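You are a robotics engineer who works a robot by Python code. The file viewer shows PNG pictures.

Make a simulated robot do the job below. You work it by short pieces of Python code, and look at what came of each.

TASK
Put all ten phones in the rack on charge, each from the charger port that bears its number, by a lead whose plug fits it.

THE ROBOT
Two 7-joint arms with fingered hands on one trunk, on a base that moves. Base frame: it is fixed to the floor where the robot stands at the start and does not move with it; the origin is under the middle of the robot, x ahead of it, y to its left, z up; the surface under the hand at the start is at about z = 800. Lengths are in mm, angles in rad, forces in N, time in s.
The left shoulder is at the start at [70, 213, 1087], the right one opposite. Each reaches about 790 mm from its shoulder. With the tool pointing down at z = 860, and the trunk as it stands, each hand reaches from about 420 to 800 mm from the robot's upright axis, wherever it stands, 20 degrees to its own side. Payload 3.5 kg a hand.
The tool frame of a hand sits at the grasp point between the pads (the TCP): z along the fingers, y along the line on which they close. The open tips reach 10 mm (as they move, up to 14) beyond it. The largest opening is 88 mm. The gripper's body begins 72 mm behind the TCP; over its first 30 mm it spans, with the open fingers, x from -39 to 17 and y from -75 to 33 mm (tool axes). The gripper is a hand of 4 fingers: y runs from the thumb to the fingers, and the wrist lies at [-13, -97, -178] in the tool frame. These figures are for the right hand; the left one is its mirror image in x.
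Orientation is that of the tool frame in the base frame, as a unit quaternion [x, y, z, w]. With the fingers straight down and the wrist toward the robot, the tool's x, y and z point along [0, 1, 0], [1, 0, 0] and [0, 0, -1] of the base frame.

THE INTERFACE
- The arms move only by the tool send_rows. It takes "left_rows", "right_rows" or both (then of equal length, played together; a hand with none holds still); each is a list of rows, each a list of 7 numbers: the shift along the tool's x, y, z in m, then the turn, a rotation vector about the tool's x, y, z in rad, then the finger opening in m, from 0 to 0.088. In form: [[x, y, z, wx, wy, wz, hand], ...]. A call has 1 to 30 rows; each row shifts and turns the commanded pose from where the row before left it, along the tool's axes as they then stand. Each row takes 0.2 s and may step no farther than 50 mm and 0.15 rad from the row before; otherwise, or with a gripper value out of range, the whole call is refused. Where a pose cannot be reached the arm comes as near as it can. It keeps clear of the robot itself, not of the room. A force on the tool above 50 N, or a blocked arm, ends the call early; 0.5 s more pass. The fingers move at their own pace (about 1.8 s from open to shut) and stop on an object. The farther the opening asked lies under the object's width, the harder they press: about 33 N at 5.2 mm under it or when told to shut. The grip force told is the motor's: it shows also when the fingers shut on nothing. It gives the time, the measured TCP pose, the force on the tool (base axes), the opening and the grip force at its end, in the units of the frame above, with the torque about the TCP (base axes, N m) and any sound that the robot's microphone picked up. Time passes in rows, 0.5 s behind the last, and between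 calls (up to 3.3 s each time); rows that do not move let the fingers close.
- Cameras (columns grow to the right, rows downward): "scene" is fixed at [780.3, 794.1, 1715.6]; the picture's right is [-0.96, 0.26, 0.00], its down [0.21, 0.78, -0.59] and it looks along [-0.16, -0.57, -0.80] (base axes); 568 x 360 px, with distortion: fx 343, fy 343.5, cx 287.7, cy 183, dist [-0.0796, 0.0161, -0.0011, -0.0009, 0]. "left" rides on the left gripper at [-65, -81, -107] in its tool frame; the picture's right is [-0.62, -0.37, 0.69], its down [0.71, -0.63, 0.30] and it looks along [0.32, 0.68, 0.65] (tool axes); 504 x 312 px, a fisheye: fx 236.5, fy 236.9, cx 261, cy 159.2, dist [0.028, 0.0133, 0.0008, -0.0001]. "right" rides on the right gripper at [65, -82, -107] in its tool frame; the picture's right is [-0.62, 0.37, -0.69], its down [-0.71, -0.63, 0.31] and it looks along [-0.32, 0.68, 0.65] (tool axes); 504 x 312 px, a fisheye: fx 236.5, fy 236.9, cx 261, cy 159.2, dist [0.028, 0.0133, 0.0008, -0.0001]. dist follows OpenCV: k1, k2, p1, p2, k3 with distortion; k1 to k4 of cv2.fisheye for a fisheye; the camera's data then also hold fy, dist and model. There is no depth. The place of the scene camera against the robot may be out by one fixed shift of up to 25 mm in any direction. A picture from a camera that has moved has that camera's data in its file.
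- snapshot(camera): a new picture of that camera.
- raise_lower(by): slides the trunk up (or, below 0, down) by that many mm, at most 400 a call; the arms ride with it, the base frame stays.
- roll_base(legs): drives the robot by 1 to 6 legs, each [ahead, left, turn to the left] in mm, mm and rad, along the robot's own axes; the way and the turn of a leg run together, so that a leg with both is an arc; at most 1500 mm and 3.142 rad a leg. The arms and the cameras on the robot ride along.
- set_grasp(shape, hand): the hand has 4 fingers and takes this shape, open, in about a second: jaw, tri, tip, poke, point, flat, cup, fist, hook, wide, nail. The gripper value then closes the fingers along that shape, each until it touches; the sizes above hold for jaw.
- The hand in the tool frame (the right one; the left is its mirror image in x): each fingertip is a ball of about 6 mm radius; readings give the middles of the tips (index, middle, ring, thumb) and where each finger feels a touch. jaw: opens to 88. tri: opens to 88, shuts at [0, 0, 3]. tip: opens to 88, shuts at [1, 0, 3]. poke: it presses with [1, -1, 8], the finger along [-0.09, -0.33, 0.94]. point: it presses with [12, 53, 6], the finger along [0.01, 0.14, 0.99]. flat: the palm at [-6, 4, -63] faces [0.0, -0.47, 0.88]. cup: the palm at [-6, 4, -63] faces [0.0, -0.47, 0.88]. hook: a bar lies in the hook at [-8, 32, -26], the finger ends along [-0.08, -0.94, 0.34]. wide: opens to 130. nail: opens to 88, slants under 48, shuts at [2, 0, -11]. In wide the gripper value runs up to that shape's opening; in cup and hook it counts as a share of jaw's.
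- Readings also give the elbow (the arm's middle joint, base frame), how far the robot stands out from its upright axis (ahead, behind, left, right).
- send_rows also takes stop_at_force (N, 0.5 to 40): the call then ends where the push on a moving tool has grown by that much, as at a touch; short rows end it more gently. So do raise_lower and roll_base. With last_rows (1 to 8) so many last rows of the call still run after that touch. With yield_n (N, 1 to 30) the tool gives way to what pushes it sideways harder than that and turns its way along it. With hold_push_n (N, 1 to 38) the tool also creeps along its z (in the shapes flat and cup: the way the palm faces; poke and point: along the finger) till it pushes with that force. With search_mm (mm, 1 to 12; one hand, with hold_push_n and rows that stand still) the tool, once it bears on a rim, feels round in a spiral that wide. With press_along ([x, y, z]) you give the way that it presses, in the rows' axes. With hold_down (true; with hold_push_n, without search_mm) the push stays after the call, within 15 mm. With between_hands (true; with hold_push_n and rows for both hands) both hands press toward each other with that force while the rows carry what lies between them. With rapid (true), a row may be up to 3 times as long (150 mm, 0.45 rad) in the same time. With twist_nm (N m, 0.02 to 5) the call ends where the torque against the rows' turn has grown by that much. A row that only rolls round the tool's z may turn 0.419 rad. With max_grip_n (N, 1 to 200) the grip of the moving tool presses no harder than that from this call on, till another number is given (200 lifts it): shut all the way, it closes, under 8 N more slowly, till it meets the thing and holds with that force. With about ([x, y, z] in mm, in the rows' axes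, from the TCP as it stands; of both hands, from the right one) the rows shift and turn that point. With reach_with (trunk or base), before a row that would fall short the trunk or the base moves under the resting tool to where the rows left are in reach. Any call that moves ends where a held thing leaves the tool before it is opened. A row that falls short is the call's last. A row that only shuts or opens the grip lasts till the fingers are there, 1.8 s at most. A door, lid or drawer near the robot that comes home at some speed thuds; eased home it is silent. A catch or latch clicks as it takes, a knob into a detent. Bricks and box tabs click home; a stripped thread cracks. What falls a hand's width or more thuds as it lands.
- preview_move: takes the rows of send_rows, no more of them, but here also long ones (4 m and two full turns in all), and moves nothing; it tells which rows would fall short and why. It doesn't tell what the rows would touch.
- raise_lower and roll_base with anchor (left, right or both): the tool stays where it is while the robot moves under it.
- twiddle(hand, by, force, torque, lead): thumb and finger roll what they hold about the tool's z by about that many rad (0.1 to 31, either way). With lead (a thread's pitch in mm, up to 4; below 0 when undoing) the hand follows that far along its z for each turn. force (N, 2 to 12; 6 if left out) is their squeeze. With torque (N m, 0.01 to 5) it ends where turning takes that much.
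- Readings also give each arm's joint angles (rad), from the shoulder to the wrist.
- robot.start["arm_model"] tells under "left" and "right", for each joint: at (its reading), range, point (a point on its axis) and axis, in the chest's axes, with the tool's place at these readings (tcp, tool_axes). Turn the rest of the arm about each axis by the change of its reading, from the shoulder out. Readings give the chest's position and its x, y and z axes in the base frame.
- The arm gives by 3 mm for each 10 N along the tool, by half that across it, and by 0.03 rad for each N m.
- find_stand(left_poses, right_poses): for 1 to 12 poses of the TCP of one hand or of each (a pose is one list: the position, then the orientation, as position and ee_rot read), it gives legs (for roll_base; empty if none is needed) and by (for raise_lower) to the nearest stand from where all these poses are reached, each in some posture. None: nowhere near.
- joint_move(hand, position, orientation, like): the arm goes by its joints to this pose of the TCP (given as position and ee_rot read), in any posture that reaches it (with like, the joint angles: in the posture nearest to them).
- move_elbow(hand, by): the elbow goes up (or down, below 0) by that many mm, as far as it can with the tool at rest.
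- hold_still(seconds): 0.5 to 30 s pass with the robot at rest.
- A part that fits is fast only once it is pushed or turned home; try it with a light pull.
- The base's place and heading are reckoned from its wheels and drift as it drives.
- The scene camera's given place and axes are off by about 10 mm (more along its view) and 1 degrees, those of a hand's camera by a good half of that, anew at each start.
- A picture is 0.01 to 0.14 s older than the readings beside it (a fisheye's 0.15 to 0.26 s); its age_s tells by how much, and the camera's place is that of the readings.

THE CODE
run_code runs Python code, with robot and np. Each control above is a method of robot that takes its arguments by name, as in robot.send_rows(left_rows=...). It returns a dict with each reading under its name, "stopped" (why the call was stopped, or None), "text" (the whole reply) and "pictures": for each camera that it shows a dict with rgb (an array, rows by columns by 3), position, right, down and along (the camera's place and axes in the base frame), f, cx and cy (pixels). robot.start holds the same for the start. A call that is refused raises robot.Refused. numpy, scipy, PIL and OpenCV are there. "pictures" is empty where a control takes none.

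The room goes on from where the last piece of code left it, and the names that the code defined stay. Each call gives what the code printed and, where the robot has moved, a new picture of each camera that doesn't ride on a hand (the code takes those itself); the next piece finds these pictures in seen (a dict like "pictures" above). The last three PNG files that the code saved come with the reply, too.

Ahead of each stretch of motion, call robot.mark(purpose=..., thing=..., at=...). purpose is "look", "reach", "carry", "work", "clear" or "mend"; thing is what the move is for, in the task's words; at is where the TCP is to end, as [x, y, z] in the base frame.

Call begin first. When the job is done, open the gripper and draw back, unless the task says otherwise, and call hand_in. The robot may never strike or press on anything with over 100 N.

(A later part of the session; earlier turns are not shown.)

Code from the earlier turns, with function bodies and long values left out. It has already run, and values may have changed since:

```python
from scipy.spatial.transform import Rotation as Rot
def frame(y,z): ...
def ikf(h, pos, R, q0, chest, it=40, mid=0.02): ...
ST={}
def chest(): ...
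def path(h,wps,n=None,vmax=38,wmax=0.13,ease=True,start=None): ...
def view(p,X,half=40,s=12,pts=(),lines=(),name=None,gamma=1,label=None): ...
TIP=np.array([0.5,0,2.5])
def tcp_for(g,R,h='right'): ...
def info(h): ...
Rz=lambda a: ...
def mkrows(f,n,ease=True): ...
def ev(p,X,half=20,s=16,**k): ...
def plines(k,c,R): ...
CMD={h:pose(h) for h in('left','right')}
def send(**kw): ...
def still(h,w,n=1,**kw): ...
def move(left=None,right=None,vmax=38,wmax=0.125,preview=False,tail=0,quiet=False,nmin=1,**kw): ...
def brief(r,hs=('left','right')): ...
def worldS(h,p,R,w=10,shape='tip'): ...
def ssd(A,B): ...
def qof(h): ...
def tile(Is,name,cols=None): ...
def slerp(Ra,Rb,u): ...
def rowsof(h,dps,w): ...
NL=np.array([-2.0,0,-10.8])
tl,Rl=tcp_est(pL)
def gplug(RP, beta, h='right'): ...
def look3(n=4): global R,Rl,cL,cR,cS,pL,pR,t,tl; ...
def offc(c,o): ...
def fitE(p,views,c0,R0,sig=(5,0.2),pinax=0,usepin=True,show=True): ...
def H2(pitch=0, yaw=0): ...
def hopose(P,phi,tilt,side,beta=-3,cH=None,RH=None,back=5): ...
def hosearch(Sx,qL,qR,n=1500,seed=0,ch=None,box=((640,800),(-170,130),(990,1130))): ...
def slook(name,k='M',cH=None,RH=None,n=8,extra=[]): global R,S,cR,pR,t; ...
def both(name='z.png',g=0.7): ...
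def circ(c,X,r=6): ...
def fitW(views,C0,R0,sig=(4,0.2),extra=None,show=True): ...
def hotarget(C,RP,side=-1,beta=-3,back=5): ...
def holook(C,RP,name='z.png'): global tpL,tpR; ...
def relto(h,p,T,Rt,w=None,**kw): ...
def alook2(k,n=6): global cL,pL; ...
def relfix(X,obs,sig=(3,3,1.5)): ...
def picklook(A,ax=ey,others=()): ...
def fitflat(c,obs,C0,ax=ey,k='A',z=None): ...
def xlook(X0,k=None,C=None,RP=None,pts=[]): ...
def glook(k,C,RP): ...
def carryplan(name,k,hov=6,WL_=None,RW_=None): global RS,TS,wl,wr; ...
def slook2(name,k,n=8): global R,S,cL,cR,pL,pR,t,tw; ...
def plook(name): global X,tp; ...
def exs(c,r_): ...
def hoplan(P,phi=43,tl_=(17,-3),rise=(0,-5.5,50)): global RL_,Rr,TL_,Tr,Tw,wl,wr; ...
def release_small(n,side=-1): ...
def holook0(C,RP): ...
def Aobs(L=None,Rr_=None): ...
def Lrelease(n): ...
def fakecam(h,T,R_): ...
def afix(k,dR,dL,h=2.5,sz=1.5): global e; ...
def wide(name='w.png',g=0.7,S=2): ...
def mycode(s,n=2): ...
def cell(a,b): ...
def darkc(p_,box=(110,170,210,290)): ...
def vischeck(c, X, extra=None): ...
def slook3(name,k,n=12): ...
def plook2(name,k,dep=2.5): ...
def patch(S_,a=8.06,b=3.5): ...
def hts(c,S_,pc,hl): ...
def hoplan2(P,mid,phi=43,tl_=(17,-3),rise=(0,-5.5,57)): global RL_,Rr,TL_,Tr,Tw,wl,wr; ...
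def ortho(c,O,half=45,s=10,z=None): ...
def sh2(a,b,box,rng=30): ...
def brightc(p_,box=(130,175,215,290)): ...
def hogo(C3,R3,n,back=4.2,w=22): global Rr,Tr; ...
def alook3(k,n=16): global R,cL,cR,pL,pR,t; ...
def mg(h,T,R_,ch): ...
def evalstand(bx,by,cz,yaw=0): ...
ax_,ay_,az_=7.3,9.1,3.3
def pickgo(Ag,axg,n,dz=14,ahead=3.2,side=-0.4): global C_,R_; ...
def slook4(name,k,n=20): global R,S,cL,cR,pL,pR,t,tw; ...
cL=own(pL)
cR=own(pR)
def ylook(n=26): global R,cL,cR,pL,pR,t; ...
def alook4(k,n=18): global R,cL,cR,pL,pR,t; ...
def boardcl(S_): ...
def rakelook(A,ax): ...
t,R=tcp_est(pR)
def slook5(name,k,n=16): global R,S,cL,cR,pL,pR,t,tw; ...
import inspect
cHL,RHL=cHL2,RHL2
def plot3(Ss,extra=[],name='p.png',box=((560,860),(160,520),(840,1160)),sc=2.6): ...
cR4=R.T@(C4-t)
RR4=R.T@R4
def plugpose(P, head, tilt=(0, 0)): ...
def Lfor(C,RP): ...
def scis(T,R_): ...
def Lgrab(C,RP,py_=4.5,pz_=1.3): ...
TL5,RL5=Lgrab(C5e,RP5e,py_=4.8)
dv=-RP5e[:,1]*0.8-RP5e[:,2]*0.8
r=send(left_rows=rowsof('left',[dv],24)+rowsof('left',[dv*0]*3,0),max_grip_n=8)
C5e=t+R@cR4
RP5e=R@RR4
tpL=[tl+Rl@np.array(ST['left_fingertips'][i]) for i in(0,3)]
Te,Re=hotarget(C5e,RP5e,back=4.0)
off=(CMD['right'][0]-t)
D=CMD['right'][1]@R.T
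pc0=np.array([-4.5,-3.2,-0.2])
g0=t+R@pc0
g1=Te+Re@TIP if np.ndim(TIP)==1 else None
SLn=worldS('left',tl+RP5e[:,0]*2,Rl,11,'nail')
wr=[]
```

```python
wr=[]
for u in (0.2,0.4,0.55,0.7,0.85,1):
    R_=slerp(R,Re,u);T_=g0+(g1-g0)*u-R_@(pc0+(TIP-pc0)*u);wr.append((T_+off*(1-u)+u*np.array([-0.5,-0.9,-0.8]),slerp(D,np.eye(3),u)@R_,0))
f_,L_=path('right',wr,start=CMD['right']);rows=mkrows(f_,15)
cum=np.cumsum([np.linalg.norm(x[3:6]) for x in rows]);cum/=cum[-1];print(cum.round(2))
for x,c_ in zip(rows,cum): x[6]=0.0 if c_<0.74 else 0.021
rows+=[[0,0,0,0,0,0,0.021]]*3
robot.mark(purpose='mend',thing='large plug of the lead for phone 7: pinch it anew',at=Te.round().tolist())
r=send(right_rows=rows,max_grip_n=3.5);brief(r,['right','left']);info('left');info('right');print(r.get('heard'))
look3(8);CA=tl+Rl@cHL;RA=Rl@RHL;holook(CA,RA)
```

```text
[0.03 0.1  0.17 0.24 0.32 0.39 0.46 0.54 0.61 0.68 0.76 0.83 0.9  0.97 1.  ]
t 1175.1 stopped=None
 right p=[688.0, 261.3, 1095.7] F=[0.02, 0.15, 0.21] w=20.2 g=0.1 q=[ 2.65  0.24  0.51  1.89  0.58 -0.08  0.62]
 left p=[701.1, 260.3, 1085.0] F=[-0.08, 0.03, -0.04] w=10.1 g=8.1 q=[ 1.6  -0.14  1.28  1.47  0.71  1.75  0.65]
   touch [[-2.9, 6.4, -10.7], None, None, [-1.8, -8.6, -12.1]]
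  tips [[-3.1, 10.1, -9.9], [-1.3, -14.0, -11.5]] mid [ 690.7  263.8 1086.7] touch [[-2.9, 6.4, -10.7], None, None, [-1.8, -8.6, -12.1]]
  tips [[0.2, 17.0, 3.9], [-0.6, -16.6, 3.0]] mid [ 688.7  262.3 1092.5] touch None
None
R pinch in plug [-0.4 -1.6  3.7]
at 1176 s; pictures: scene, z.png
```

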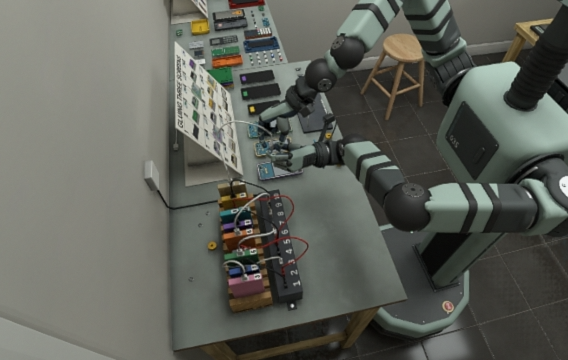

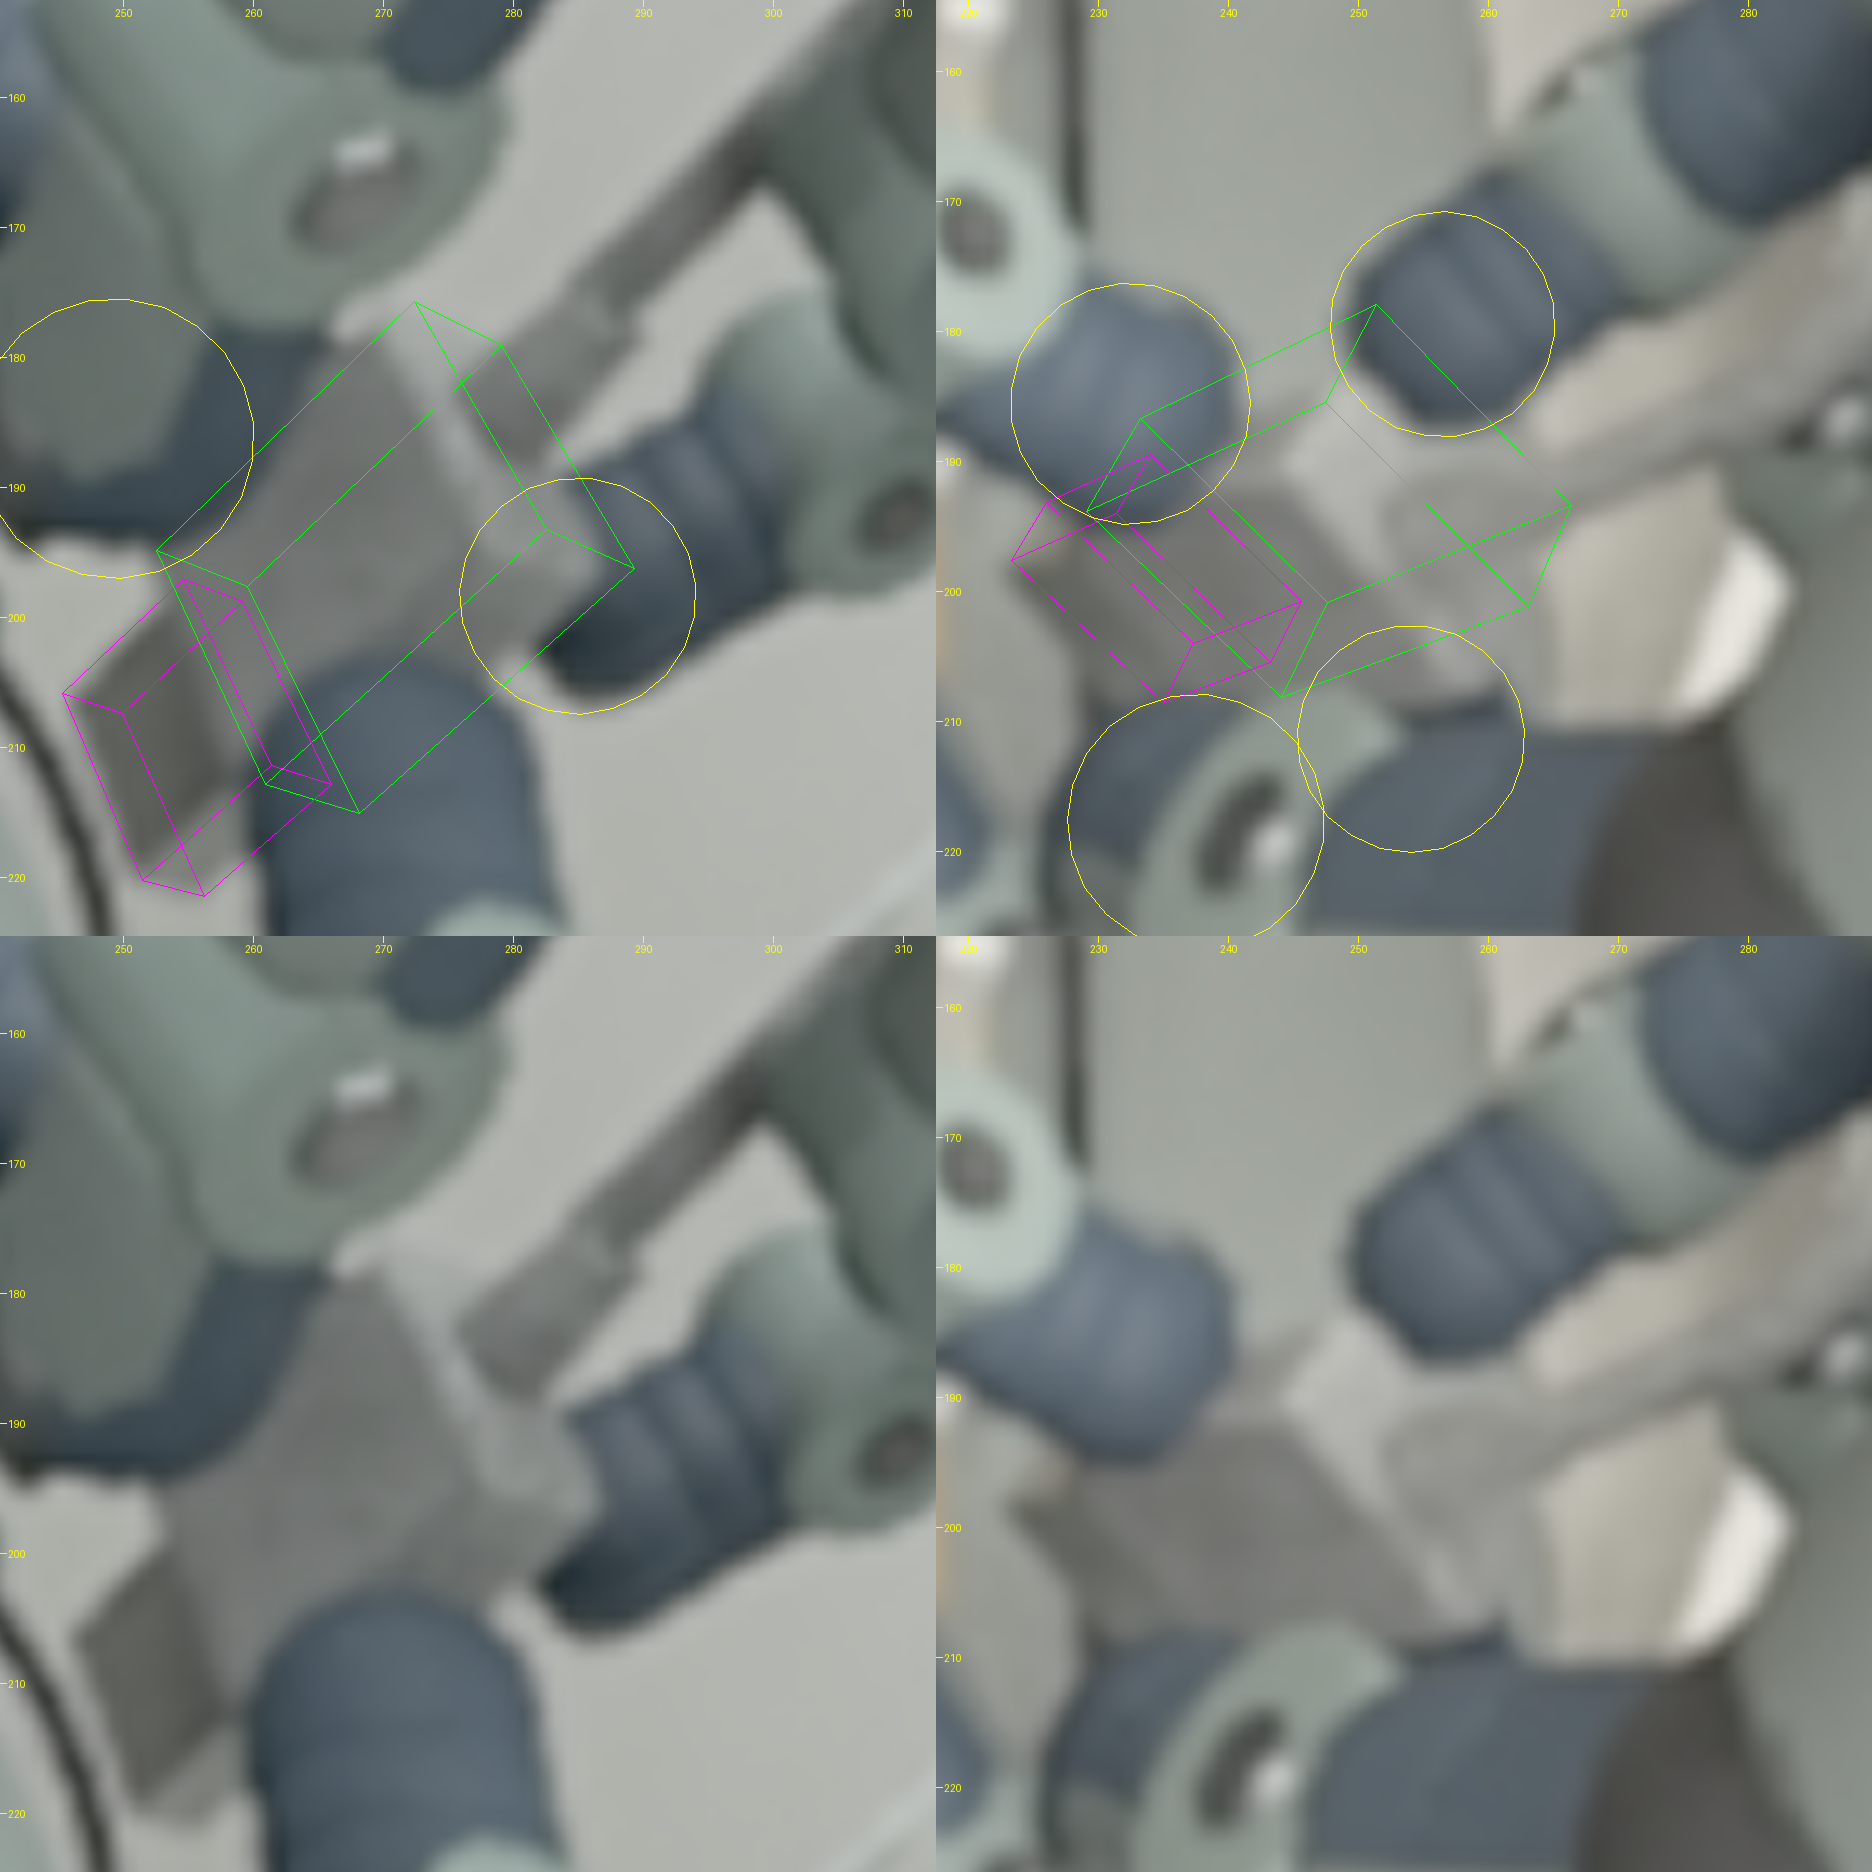

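```python
look3(12)
oL=Aobs({'+b+':(269.3,176.5),'-b+':(278.3,194.7),'-b-':(286.3,196.3),'+f+':(251.7,195.3),'+t+':(246,206.3),'-t+':(251.3,220),'-t-':(256.3,221.5)})
oR=Aobs({'+b-':(249.5,183.3),'+b+':(244,189.7),'-b+':(258.5,208),'+t+':(223,198.3)})+[((ax_,-ay_,az_),(-ax_,-ay_,az_),(251,198.5)),((6,18.5,2.25),(-6,18.5,2.25),(228.5,204.5)),((0,-ay_-1,0),(0,-ay_-9,0),(258,194.5)),((ax_,-ay_,-az_),(-ax_,-ay_,-az_),(263.5,200))]
C3,R3=fitW([(cL,0.7,oL),(cR,0.3,oR)],CA,RA);print(R3.T@(tl+Rl@NL-C3),R3)
tp=[t+R@np.array(ST['right_fingertips'][i]) for i in(0,3)];print([(R3.T@(x-C3)).round(1) for x in tp],R3.T@(t+R@TIP-C3),(R3.T@R).round(2))
tile([ev(cL,(265,197),28,16,lines=plines('A',C3,R3)),ev(cR,(243,198),28,16,lines=plines('A',C3,R3)),ev(cL,(265,197),28,16),ev(cR,(243,198),28,16)],'z.png',2)
```

```text
res [ 0.2 -0.2 -0.6 -0.8 -0.7 -0.1  0.6  0.1 -0.  -0.  -0.4  0.8  0.1  0.3  0.1  0.3  0.5  1.1  0.4 -1.  -0.8 -0.5  0.3 -0.   0.   0.2] offs [ 1.5 -0.4 -0.2  0.2] 
 d(local) [-0.5  1.2  2.6] rot(local) [-7.7  3.1 -2. ]
[1.44 2.59 0.57] [[ 0.55  0.24 -0.8 ]
 [ 0.73  0.32  0.6 ]
 [ 0.4  -0.91 -0.  ]]
[array([  1.4,  -1.3, -15.9]), array([-1.2, -4.5, 17.4])] [ 0.78 -3.87  0.93] [[ 1.    0.05  0.01]
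 [-0.02  0.07  1.  ]
 [ 0.05 -1.    0.07]]
at 1176 s; pictures: z.png
```

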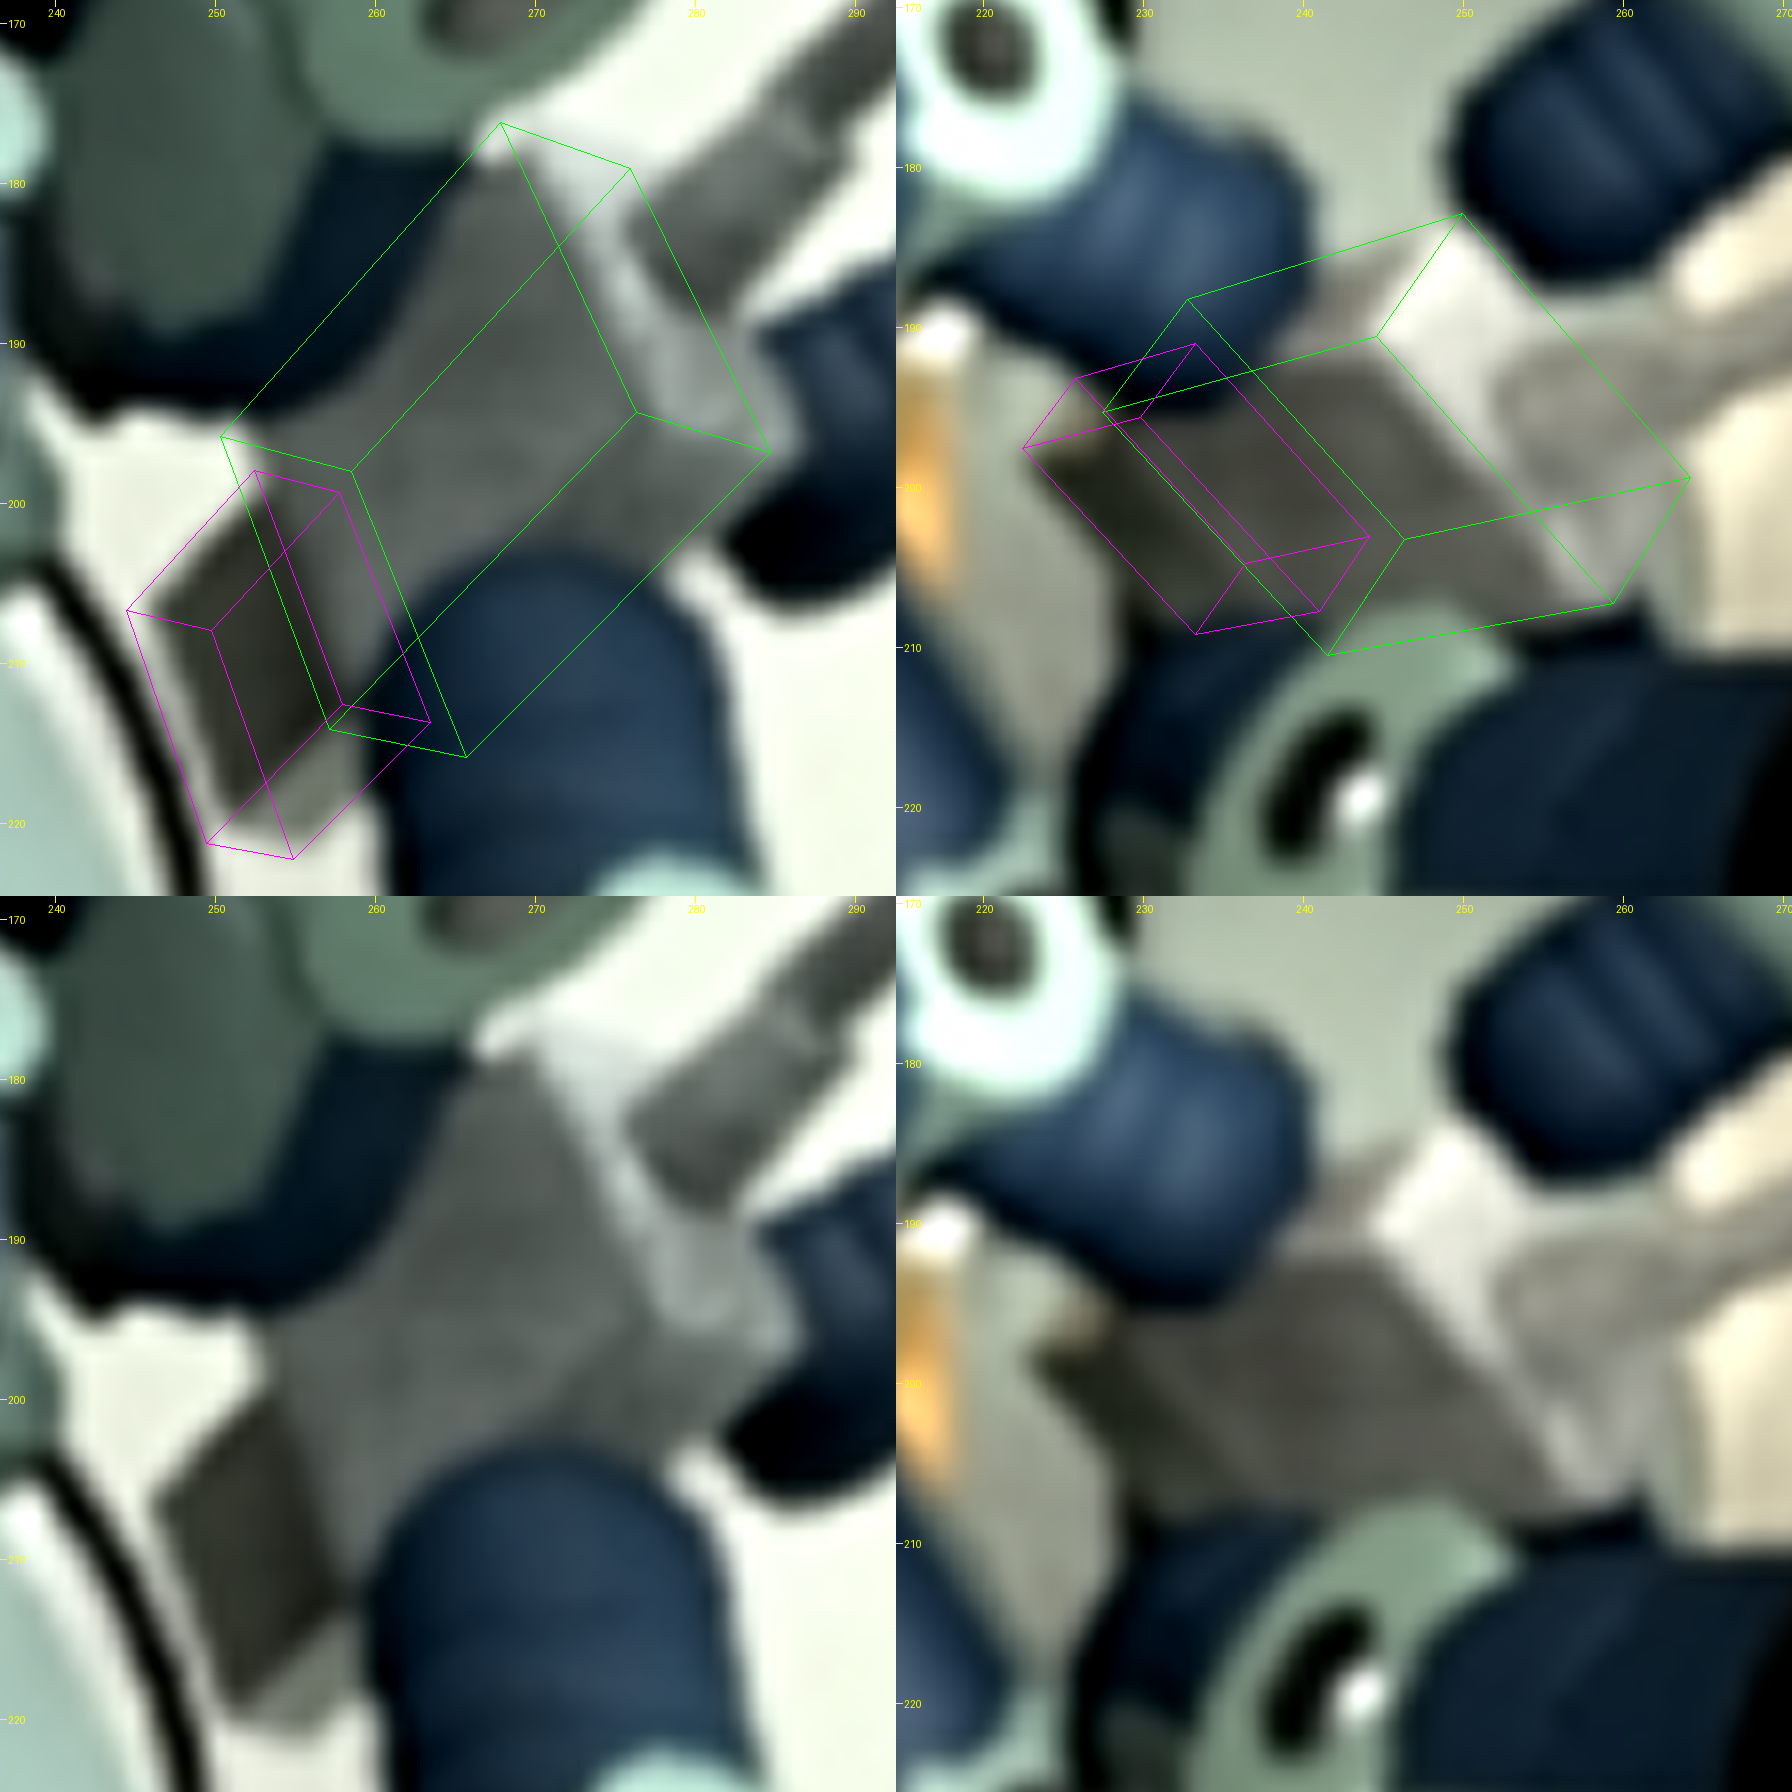

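```python
y_=R3@np.array([-0.11,0.0,-1.0]);y_/=np.linalg.norm(y_);Rn=frame(y_,R3@np.array([0.02,1,0]));Tn=tcp_for(C3+R3@np.array([-0.2,-4.6,0.3]),Rn)
off=CMD['right'][0]-t;D=CMD['right'][1]@R.T;print(off,Tn-t,np.degrees(Rot.from_matrix(R.T@Rn).as_rotvec()))
f_,L_=path('right',[(Tn+off,D@Rn,21)],start=CMD['right']);rows=mkrows(f_,4)+[[0,0,0,0,0,0,0.021]]+[[0,0,0,0,0,0,0.0]]*3
r=send(right_rows=rows,max_grip_n=6.5);brief(r,['right','left']);info('right');print(r['right_width']);look3(8);holook(C3,R3)
print([(R3.T@(t+R@np.array(ST['right_fingertips'][i])-C3)).round(1) for i in(0,3)])
```

```text
[ 0.37 -1.    0.59] [-0.42 -1.19  0.27] [-3.9   0.53  9.13]
t 1179.3 stopped=None
 right p=[687.2, 260.2, 1096.1] F=[0.33, -0.36, 0.2] w=0.0 g=6.6 q=[ 2.65  0.17  0.54  1.87  0.69 -0.1   0.82]
   touch [[-0.3, 3.5, 4.0], None, None, [-0.8, -4.5, 3.4]]
 left p=[700.7, 260.6, 1085.1] F=[-0.39, 0.67, -0.08] w=10.3 g=8.0 q=[ 1.6  -0.14  1.28  1.48  0.71  1.75  0.65]
   touch [[-3.1, 5.9, -9.6], None, None, [-3.4, -9.6, -11.9]]
  tips [[1.1, 7.1, 4.0], [0.7, -8.8, 3.1]] mid [ 688.   262.6 1093.3] touch [[-0.3, 3.5, 4.0], None, None, [-0.8, -4.5, 3.4]]
0.0
R pinch in plug [ 0.5 -4.2  1.3]
[array([-0.2, -3.7, -6.6]), array([ 1.1, -4.7,  9.2])]
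at 1179 s; pictures: scene, z.png
```

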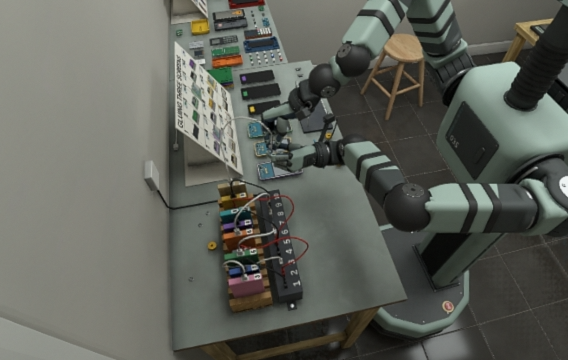

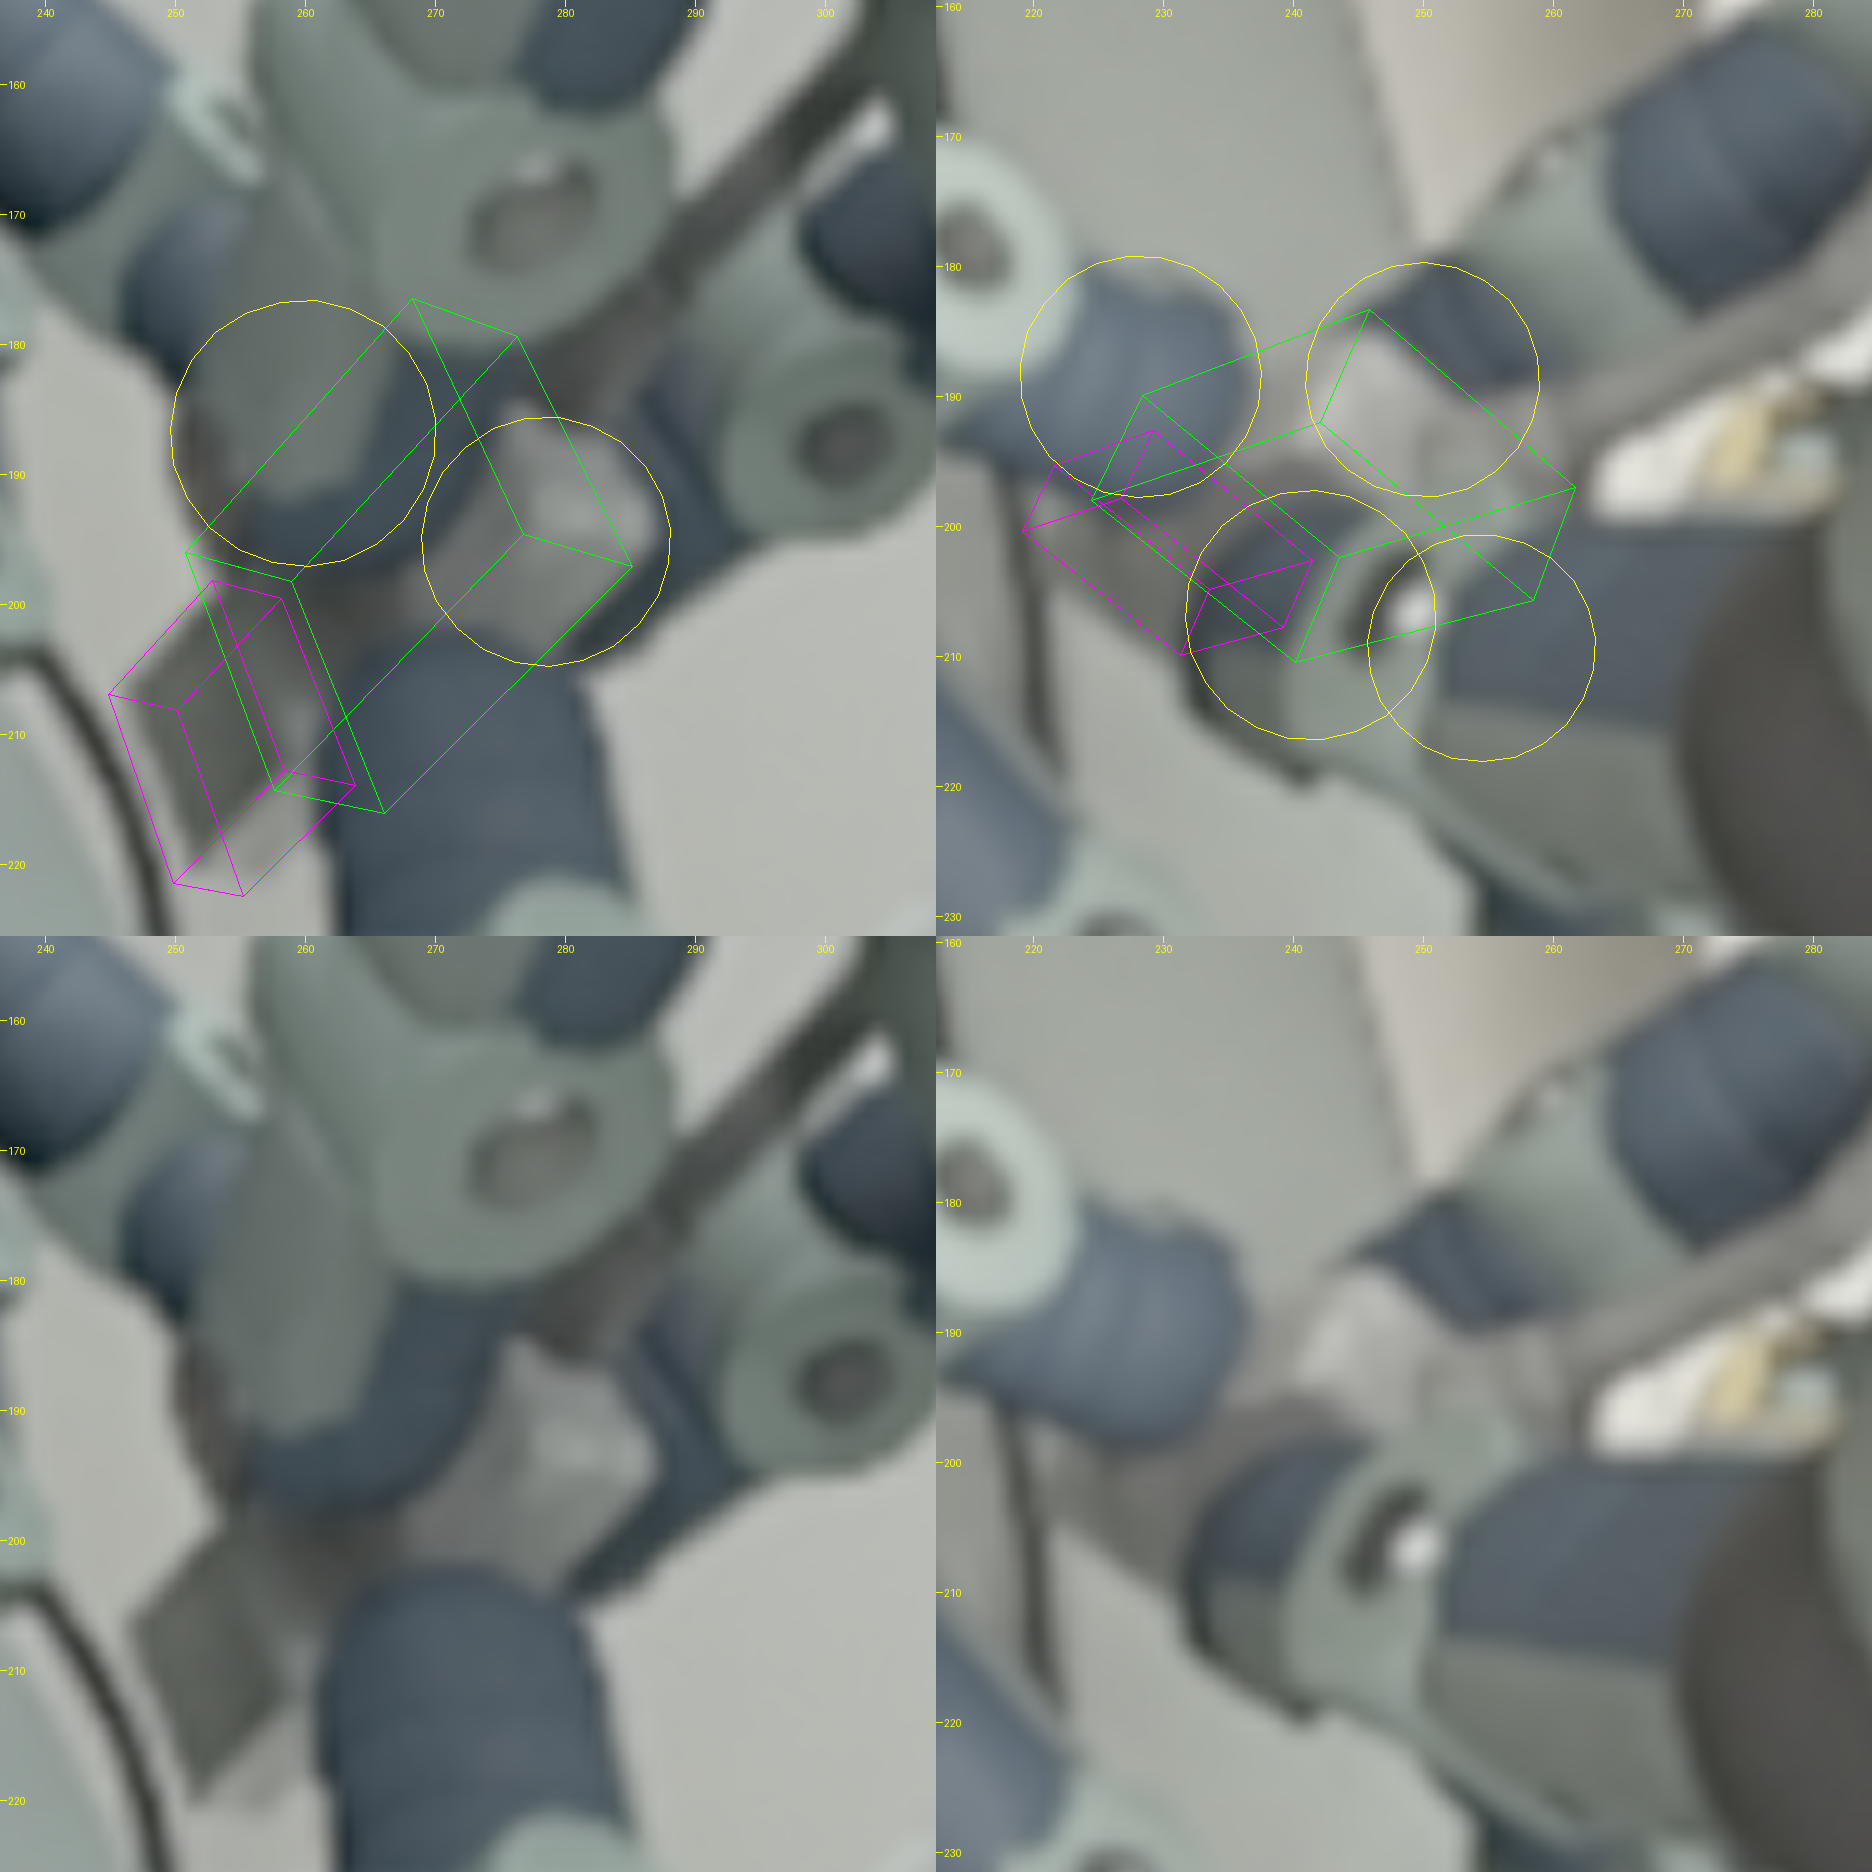

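```python
cHA=R.T@(C3-t);RHA=R.T@R3
pl0,Rl0=CMD['left'];Rb=Rz(np.radians(-6))@Rl0;pb=pl0+14*Rl0[:,0]-55*Rl0[:,2]+[0,10,0]
robot.mark(purpose='clear',thing='large plug of the lead for phone 7',at=pb.round().tolist())
r=still('left',24,1)
r=move(left=[(pl0+8*Rl0[:,0]-6*Rl0[:,2],Rl0,27),(pl0+13*Rl0[:,0]-30*Rl0[:,2],Rl0,27),(pb,Rb,27)],nmin=5,tail=2,quiet=True);brief(r,['right','left']);info('right');print(r.get('heard'))
look3(12)
tile([ev(cL,t+R@cHA,22,20,lines=plines('A',t+R@cHA,R@RHA)),ev(cR,(238,198),26,17,lines=plines('A',t+R@cHA,R@RHA)),ev(cL,t+R@cHA,22,20),ev(cR,(238,198),26,17)],'z.png',2);wide()
```

```text
t 1182.4 stopped=None
 right p=[687.2, 260.2, 1096.0] F=[0.16, 0.08, 0.06] w=0.0 g=5.9 q=[ 2.65  0.17  0.54  1.87  0.69 -0.11  0.82]
   touch [[0.2, 2.9, 4.4], None, None, [0.5, -5.2, 2.6]]
 left p=[655.5, 303.5, 1073.6] F=[0.19, -0.21, -0.36] w=26.4 g=0.1 q=[1.6  0.04 1.26 1.82 0.76 1.86 0.72]
  tips [[0.8, 6.1, 3.7], [0.7, -8.8, 3.1]] mid [ 687.5  262.8 1093.3] touch [[0.2, 2.9, 4.4], None, None, [0.5, -5.2, 2.6]]
None
at 1182 s; pictures: scene, z.png, w.png
```

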